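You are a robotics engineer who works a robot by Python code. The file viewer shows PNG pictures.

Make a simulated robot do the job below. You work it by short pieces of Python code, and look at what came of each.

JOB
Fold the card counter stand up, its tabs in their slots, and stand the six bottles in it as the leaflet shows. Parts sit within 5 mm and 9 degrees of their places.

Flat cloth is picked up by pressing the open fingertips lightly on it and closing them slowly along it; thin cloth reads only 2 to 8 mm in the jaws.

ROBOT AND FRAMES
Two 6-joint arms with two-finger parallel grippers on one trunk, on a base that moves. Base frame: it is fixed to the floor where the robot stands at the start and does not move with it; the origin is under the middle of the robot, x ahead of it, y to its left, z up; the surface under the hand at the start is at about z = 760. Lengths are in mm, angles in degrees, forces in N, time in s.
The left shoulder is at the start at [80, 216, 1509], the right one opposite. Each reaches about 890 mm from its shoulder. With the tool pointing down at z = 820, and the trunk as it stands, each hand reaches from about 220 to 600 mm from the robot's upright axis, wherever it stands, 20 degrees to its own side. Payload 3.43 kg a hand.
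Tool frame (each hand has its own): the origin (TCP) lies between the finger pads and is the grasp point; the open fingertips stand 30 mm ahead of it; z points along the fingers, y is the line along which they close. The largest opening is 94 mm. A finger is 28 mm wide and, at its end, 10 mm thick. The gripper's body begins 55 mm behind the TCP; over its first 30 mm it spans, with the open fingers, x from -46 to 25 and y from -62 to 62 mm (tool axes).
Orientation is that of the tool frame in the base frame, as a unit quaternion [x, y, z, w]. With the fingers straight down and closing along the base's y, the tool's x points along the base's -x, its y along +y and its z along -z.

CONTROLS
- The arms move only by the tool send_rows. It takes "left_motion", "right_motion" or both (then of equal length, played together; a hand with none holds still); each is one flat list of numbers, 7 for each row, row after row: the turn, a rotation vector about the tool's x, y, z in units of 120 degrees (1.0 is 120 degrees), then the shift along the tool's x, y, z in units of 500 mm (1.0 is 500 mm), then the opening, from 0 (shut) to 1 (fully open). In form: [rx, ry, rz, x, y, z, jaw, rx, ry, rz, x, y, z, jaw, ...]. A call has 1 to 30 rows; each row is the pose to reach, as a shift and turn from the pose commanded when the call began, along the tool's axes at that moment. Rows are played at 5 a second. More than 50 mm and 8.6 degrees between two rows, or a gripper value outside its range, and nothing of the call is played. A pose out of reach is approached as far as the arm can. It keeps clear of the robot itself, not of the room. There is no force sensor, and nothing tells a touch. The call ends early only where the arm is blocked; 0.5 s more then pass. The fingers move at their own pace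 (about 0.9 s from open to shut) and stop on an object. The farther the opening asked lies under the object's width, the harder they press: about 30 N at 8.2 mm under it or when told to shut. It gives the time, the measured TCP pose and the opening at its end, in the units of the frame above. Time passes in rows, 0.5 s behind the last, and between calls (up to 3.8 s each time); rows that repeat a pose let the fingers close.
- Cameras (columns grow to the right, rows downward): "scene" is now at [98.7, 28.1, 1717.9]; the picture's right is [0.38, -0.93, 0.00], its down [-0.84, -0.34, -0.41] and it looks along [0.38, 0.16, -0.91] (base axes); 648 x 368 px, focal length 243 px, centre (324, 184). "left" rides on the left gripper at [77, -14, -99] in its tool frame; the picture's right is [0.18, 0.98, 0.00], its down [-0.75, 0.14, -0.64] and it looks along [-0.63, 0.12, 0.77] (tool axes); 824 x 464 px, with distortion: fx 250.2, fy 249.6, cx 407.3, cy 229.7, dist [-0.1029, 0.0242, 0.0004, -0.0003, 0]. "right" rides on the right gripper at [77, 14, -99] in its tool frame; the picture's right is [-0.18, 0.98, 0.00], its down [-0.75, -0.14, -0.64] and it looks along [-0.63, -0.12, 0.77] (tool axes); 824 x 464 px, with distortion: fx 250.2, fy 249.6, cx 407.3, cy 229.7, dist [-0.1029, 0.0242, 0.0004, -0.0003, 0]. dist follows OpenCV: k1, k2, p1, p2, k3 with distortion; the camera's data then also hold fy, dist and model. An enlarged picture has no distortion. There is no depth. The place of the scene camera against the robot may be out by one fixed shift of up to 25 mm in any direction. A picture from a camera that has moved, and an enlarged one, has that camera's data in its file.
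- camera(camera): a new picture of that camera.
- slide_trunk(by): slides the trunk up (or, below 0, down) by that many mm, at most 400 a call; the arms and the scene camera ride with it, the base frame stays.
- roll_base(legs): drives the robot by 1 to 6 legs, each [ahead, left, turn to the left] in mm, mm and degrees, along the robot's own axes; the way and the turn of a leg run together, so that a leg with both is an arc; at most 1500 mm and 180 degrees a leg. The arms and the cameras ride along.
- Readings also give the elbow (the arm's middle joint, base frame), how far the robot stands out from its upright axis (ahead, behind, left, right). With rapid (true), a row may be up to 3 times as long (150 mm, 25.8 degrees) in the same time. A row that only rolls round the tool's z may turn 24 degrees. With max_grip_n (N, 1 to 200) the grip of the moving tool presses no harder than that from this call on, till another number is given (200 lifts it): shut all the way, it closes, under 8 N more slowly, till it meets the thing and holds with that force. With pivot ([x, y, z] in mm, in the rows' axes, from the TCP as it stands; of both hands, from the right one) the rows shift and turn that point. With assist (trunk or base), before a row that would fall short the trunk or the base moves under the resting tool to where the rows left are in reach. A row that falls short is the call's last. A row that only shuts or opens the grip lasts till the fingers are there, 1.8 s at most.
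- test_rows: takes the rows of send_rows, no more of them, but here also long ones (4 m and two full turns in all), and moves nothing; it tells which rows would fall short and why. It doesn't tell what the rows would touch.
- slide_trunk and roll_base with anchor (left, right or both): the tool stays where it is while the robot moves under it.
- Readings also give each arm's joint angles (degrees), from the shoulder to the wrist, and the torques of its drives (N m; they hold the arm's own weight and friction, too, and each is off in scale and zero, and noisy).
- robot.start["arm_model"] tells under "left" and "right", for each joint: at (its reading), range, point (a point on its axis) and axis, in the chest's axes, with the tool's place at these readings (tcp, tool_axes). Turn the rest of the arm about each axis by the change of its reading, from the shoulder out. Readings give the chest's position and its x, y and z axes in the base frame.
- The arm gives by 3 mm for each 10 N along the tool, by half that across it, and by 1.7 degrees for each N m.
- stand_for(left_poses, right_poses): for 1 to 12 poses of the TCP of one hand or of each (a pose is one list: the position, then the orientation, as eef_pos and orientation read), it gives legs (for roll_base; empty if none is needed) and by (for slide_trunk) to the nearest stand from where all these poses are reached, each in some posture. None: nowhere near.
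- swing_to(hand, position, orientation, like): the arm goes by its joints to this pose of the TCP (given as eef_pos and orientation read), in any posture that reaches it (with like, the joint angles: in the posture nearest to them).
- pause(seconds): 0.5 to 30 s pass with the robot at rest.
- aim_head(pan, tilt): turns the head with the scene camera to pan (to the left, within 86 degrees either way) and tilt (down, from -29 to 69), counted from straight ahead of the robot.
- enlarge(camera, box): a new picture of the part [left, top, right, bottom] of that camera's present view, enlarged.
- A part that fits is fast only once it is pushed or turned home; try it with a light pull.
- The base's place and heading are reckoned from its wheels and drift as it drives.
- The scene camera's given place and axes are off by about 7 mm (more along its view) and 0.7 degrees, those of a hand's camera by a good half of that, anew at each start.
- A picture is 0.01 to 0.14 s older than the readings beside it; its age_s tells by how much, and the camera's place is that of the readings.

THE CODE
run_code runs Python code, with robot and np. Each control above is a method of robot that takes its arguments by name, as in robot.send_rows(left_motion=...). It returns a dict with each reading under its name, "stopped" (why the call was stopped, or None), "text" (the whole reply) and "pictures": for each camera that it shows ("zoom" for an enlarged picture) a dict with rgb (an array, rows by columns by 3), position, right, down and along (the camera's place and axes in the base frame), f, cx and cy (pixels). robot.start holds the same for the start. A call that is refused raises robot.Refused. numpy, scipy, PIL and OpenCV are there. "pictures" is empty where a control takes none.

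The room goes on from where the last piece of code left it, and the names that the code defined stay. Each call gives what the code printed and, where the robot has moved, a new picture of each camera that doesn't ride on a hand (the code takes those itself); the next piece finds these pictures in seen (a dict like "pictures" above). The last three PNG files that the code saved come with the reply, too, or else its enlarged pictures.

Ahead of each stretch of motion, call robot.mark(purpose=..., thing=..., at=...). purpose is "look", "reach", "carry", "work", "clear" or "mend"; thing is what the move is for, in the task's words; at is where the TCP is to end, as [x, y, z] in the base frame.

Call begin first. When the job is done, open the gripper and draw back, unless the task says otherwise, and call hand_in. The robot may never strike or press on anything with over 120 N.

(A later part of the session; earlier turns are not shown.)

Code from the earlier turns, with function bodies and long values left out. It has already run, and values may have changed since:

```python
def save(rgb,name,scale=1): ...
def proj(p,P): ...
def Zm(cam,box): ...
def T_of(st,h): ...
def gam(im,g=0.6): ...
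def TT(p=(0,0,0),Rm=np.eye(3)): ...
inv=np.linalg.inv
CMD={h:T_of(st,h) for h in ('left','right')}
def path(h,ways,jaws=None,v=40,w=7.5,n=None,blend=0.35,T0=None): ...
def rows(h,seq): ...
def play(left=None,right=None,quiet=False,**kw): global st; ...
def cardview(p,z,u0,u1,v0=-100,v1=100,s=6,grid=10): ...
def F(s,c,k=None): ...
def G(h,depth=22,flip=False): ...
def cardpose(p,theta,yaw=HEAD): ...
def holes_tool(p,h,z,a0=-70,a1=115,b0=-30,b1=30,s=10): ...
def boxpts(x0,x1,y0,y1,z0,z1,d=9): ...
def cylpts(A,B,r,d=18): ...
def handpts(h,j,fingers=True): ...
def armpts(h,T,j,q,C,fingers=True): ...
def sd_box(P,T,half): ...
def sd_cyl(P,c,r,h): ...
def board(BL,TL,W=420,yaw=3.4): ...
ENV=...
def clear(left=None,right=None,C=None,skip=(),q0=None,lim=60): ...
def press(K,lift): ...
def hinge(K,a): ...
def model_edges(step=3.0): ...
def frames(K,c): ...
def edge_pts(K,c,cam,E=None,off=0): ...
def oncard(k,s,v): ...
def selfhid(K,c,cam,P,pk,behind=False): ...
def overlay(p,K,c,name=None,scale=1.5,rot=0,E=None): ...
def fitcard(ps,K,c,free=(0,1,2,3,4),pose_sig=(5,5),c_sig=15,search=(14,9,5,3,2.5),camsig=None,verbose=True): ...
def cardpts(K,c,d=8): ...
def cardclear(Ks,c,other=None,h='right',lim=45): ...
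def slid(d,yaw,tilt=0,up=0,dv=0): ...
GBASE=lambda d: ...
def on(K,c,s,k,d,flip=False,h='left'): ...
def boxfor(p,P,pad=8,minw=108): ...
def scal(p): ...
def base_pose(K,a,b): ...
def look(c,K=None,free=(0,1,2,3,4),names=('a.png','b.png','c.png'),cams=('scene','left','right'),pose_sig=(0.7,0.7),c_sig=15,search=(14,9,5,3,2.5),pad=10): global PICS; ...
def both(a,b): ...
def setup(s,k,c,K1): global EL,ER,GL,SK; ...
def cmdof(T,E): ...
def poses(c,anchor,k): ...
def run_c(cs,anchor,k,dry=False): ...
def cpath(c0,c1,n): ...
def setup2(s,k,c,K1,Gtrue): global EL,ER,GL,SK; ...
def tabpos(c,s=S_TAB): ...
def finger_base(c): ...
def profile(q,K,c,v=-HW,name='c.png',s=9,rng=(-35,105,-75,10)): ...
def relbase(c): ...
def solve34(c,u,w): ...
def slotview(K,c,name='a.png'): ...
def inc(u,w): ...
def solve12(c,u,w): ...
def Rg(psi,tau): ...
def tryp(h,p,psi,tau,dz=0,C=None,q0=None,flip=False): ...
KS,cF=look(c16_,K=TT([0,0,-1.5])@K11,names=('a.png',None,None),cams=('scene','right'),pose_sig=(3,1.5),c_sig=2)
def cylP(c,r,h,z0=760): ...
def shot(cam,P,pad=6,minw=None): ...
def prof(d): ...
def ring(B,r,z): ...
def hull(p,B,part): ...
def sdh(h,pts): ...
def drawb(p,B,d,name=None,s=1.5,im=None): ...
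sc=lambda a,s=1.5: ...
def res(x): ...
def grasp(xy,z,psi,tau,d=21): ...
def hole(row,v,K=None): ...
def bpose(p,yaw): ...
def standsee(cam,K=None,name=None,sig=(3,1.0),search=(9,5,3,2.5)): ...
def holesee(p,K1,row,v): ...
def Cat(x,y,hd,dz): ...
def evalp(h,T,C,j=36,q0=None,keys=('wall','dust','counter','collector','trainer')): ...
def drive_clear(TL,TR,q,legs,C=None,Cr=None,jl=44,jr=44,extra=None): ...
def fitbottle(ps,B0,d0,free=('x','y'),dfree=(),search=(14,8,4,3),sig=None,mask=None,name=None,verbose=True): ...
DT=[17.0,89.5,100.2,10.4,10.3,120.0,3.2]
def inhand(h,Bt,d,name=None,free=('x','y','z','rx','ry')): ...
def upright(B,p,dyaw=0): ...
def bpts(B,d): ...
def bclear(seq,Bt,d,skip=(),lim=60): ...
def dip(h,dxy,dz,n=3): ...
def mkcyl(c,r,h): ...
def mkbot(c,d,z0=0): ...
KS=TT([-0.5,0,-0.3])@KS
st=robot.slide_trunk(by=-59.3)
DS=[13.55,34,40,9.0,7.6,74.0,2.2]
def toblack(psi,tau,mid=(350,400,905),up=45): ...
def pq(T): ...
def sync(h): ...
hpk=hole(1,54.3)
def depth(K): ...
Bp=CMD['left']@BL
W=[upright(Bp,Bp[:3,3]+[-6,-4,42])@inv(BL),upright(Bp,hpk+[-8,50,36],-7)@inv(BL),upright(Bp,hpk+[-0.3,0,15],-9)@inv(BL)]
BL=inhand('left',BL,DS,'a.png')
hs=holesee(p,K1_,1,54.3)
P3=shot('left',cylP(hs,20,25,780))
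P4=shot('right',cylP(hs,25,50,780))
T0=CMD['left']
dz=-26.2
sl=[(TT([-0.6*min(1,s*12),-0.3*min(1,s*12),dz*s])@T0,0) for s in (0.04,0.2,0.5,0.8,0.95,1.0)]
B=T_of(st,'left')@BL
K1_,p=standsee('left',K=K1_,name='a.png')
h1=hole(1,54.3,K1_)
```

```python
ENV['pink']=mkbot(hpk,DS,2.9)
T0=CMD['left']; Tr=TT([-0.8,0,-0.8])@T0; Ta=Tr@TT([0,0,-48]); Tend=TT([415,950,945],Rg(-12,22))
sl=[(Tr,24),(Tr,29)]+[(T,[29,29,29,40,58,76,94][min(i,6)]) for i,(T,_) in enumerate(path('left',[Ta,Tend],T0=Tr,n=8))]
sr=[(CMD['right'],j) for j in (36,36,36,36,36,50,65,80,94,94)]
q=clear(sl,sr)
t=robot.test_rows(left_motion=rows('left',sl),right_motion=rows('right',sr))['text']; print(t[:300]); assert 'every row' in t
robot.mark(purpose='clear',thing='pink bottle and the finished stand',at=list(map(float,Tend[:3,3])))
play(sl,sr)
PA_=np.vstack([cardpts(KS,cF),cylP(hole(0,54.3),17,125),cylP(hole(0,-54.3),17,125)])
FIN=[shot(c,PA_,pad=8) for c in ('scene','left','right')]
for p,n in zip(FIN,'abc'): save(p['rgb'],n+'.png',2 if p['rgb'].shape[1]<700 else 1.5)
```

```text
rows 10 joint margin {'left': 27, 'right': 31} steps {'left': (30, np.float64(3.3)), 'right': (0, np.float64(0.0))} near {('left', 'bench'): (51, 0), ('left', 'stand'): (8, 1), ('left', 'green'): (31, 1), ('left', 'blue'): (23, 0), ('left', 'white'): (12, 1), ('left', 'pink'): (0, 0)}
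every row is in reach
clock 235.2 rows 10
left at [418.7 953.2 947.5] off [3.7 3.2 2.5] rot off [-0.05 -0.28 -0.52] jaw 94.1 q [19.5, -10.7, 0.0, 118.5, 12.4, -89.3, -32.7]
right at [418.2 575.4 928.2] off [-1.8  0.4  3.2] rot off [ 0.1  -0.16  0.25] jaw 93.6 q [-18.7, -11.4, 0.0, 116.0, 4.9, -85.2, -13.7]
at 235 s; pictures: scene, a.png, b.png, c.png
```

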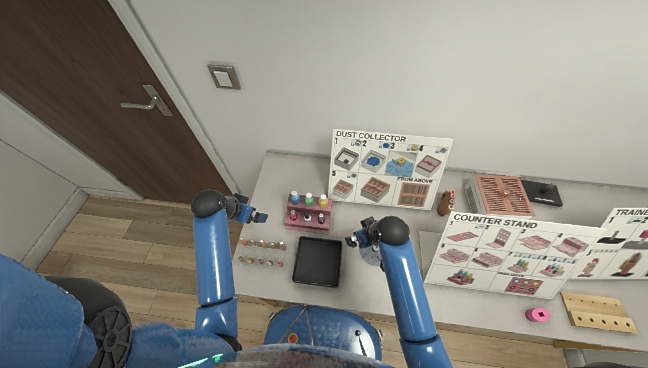

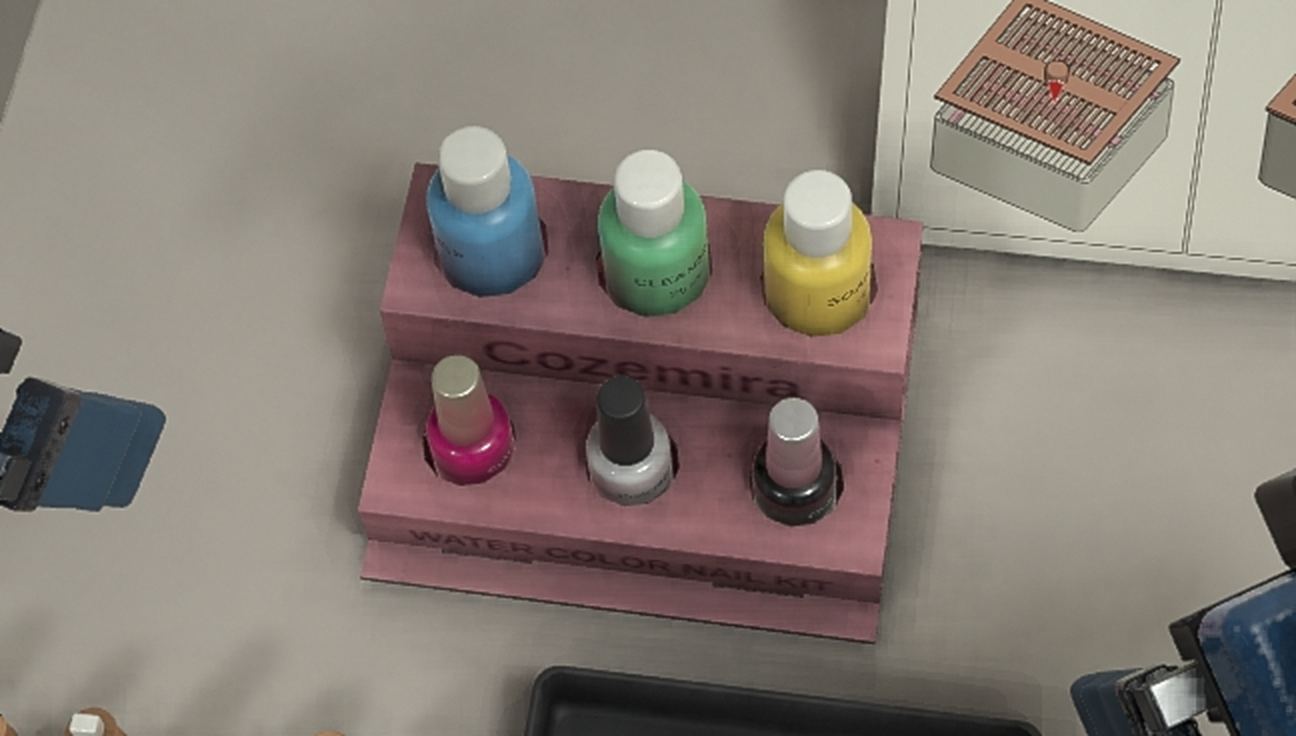

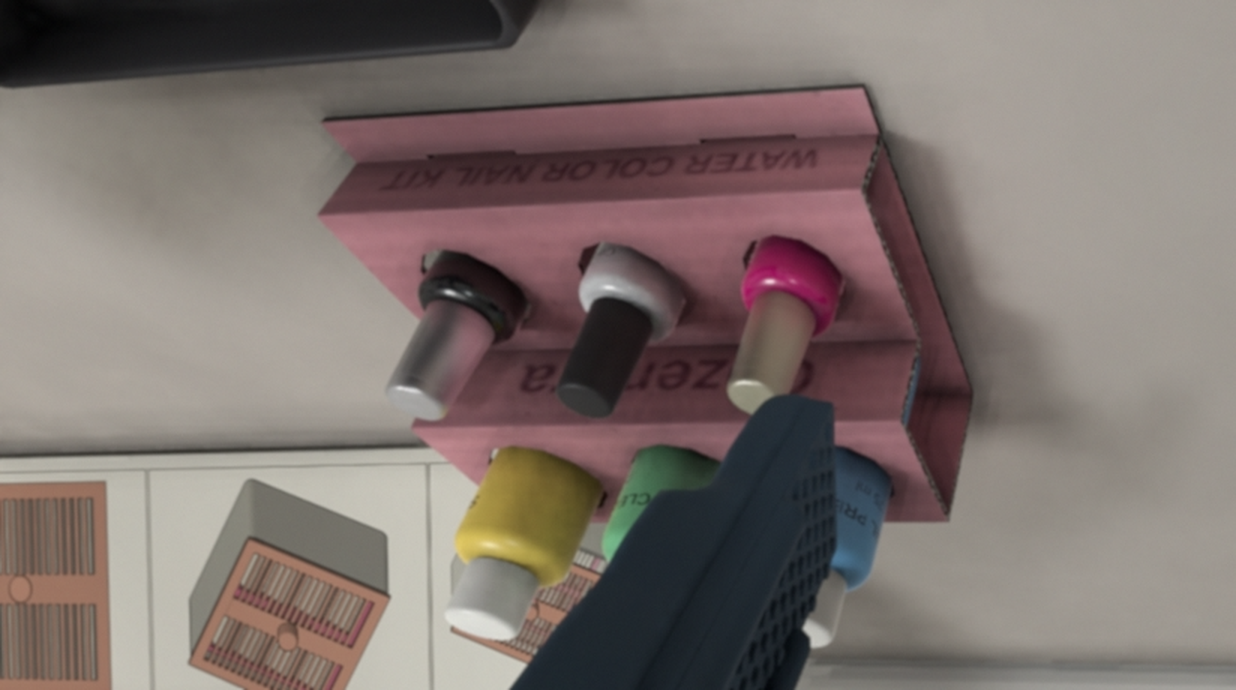

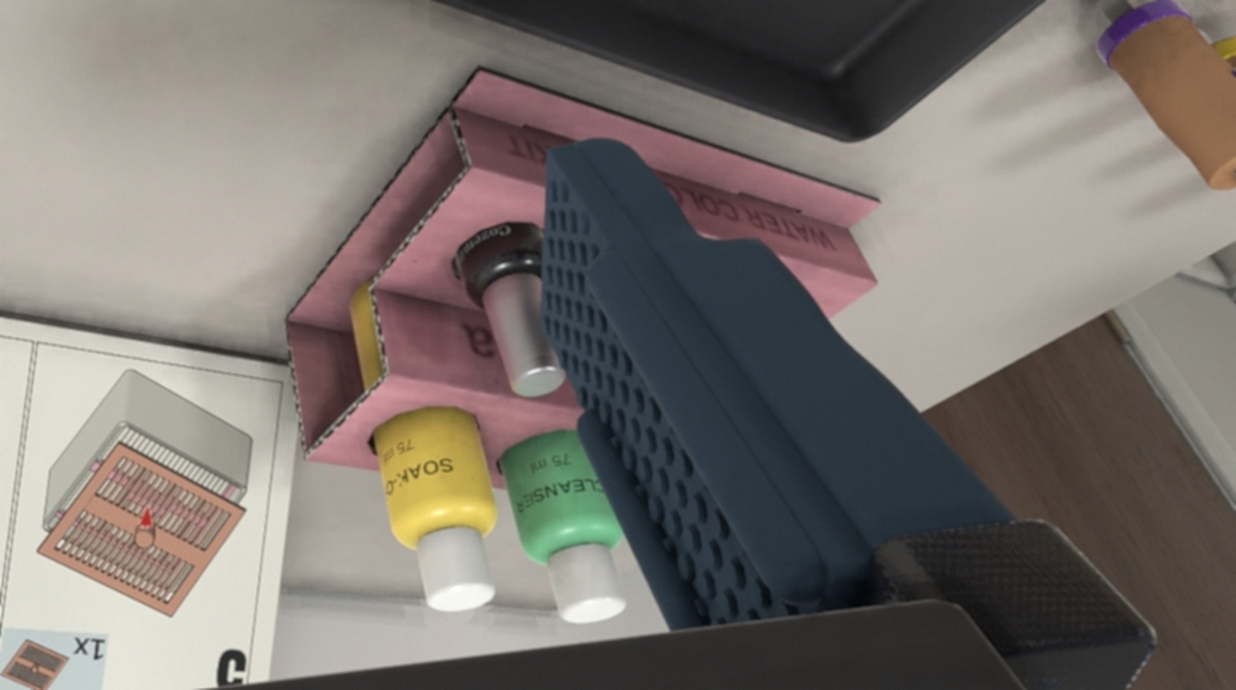

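```python
FIN=[shot(c,PA_,pad=8) for c in ('scene','left','right')]
KE,cE,qs=fitcard(FIN,KS,cF,pose_sig=(2,1),camsig=[(2.5,0.3,'S'),(1.5,0.35,'l'),(1.5,0.35,'r')],c_sig=5,search=(9,5,3,2.5))
print('creases',cE,'tab',tabpos(cE))
cF=cE
for nm,row,v,d in (('blue',0,54.3,DT),('green',0,0,DT),('yellow',0,-54.3,DT),('pink',1,54.3,DS),('white',1,0,DS),('black',1,-54.3,DS)):
    h=hole(row,v,KE); B0=TT([h[0],h[1],h[2]-(60.1 if row==0 else 26.1)])
    def mask(p,uv,k,B0=B0,h=h,d=d):
        if k==1: return np.ones(len(uv),bool)
        a=proj(p,h); b=proj(p,h+[0,0,20]); e=(b-a)/np.linalg.norm(b-a); return (uv-a)@e>0
    B,_=fitbottle(qs[:2] if nm not in('blue','green') else [qs[0],qs[2]] if nm=='green' else qs[:1],B0,d,free=('x','y','z'),search=(6,4,3),mask=mask,sig={'x':2,'y':2,'z':2},verbose=False)
    print(nm,'offset from its place',(B[:3,3]-B0[:3,3]).round(1))
z=Zm('scene',[225,185,405,290]); save(z['rgb'],'a.png',2)
z=Zm('scene',[400,150,648,345]); save(z['rgb'],'b.png',2)
P4=shot('left',cardpts(KE,cE)[cardpts(KE,cE)[:,0]<480],pad=3); save(gam(P4['rgb'],0.7),'c.png',1.5)
```

```text
fit: pose shift [-0.73  0.05 -0.02 -0.08  0.07  0.2 ] sd [1.11 1.13 1.14 0.18 0.47 0.16]
  creases [ 89.99  89.42  90.58 -88.97  90.35] sd [0.28 0.53 0.75 0.7  0.99] rms 0.27 pts/panel [[107, 20, 34, 22, 34, 14], [100, 16, 18, 1, 15, 8], [102, 19, 1, 0, 6, 7]]
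  cams ['S', 'l', 'r'] [-0.26  2.44  0.67 -0.21 -0.08 -0.25 -0.93  0.12  0.44  0.2   0.03 -0.    0.61 -1.05 -0.69  0.42  0.15  0.23]
creases [ 89.99  89.42  90.58 -88.97  90.35] tab [ 0.57 -2.39]
blue offset from its place [0.6 0.4 0.4]
green offset from its place [-0.6 -0.9  0.9]
yellow offset from its place [-0.6  0.4  0.2]
pink offset from its place [ 0.7 -0.5  0.5]
white offset from its place [0.6 1.2 0.6]
black offset from its place [0.1 0.8 0.4]
at 235 s; pictures: a.png, b.png, c.png
```

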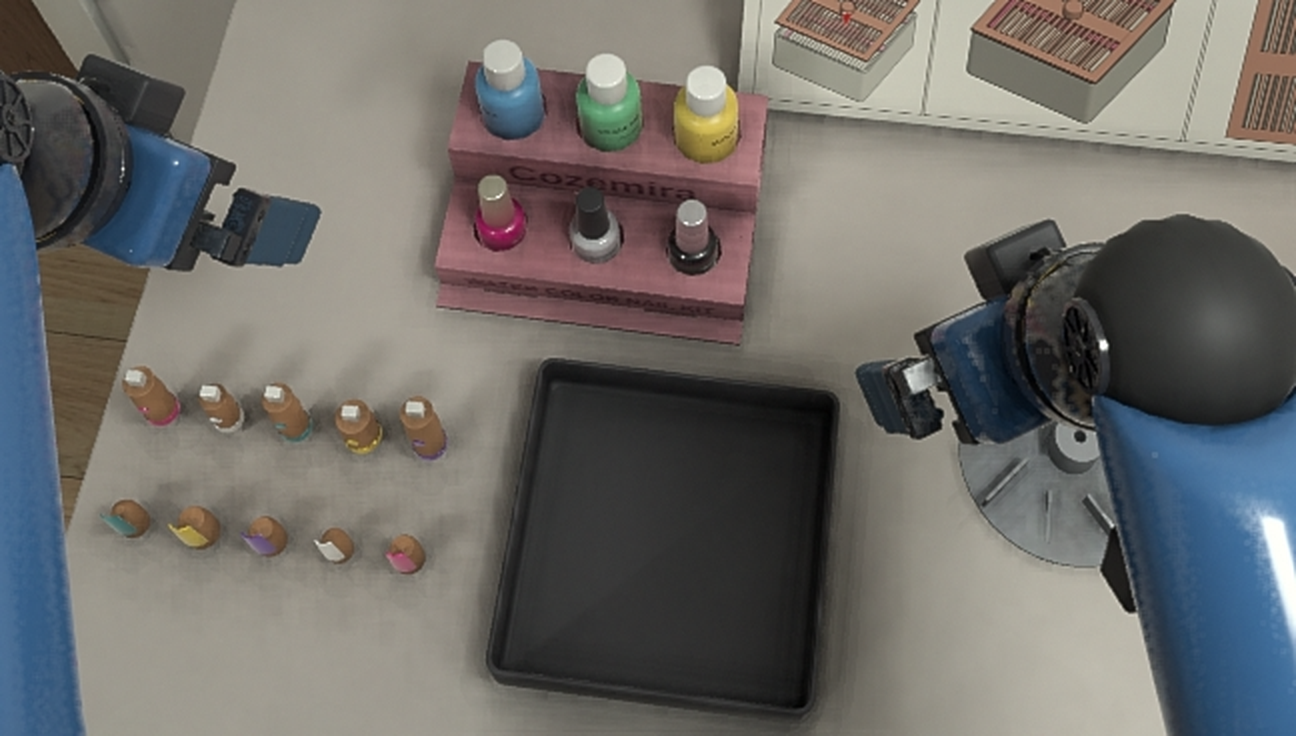

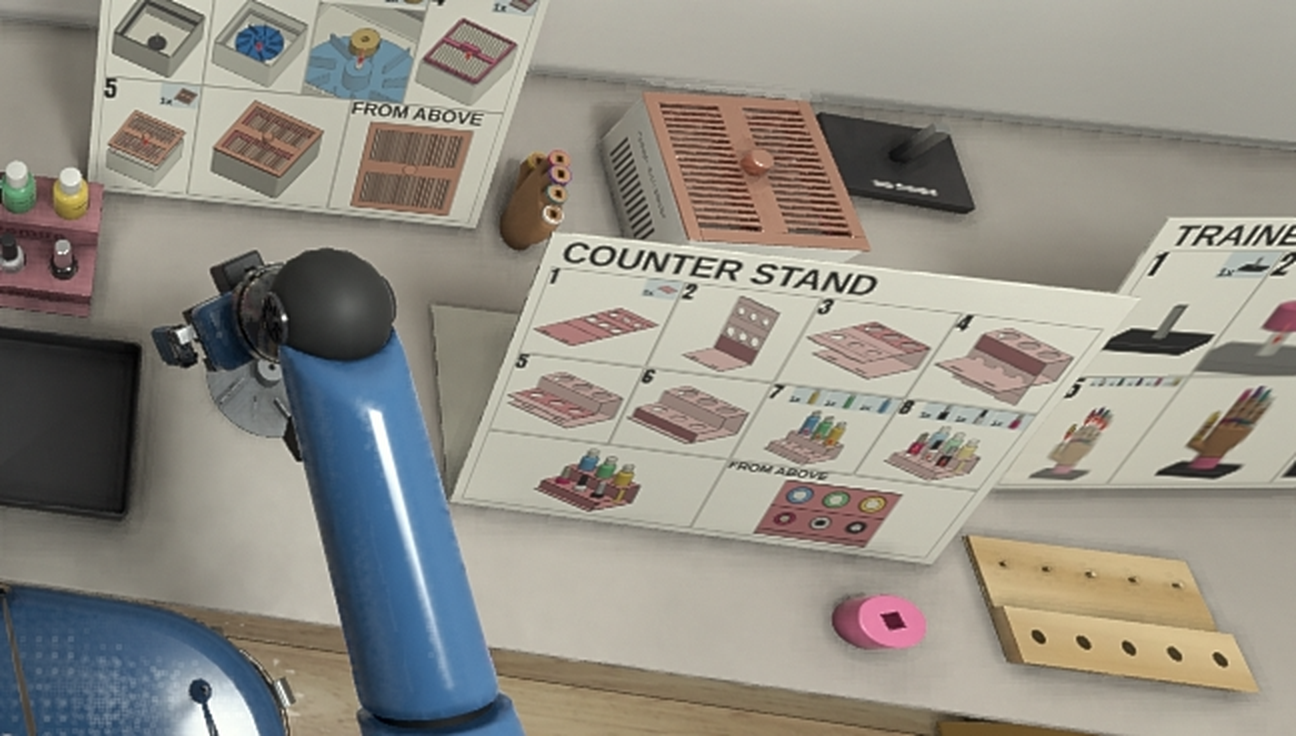

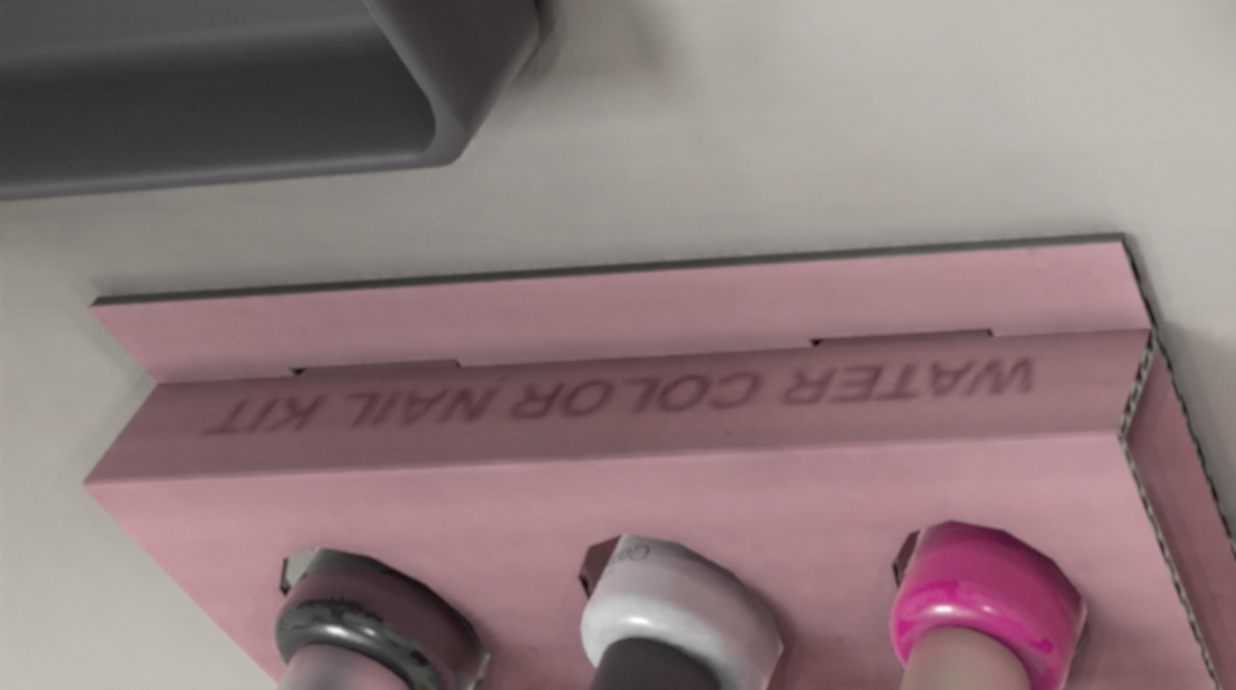

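Request:
hand_in()

```text
Handed in.
```

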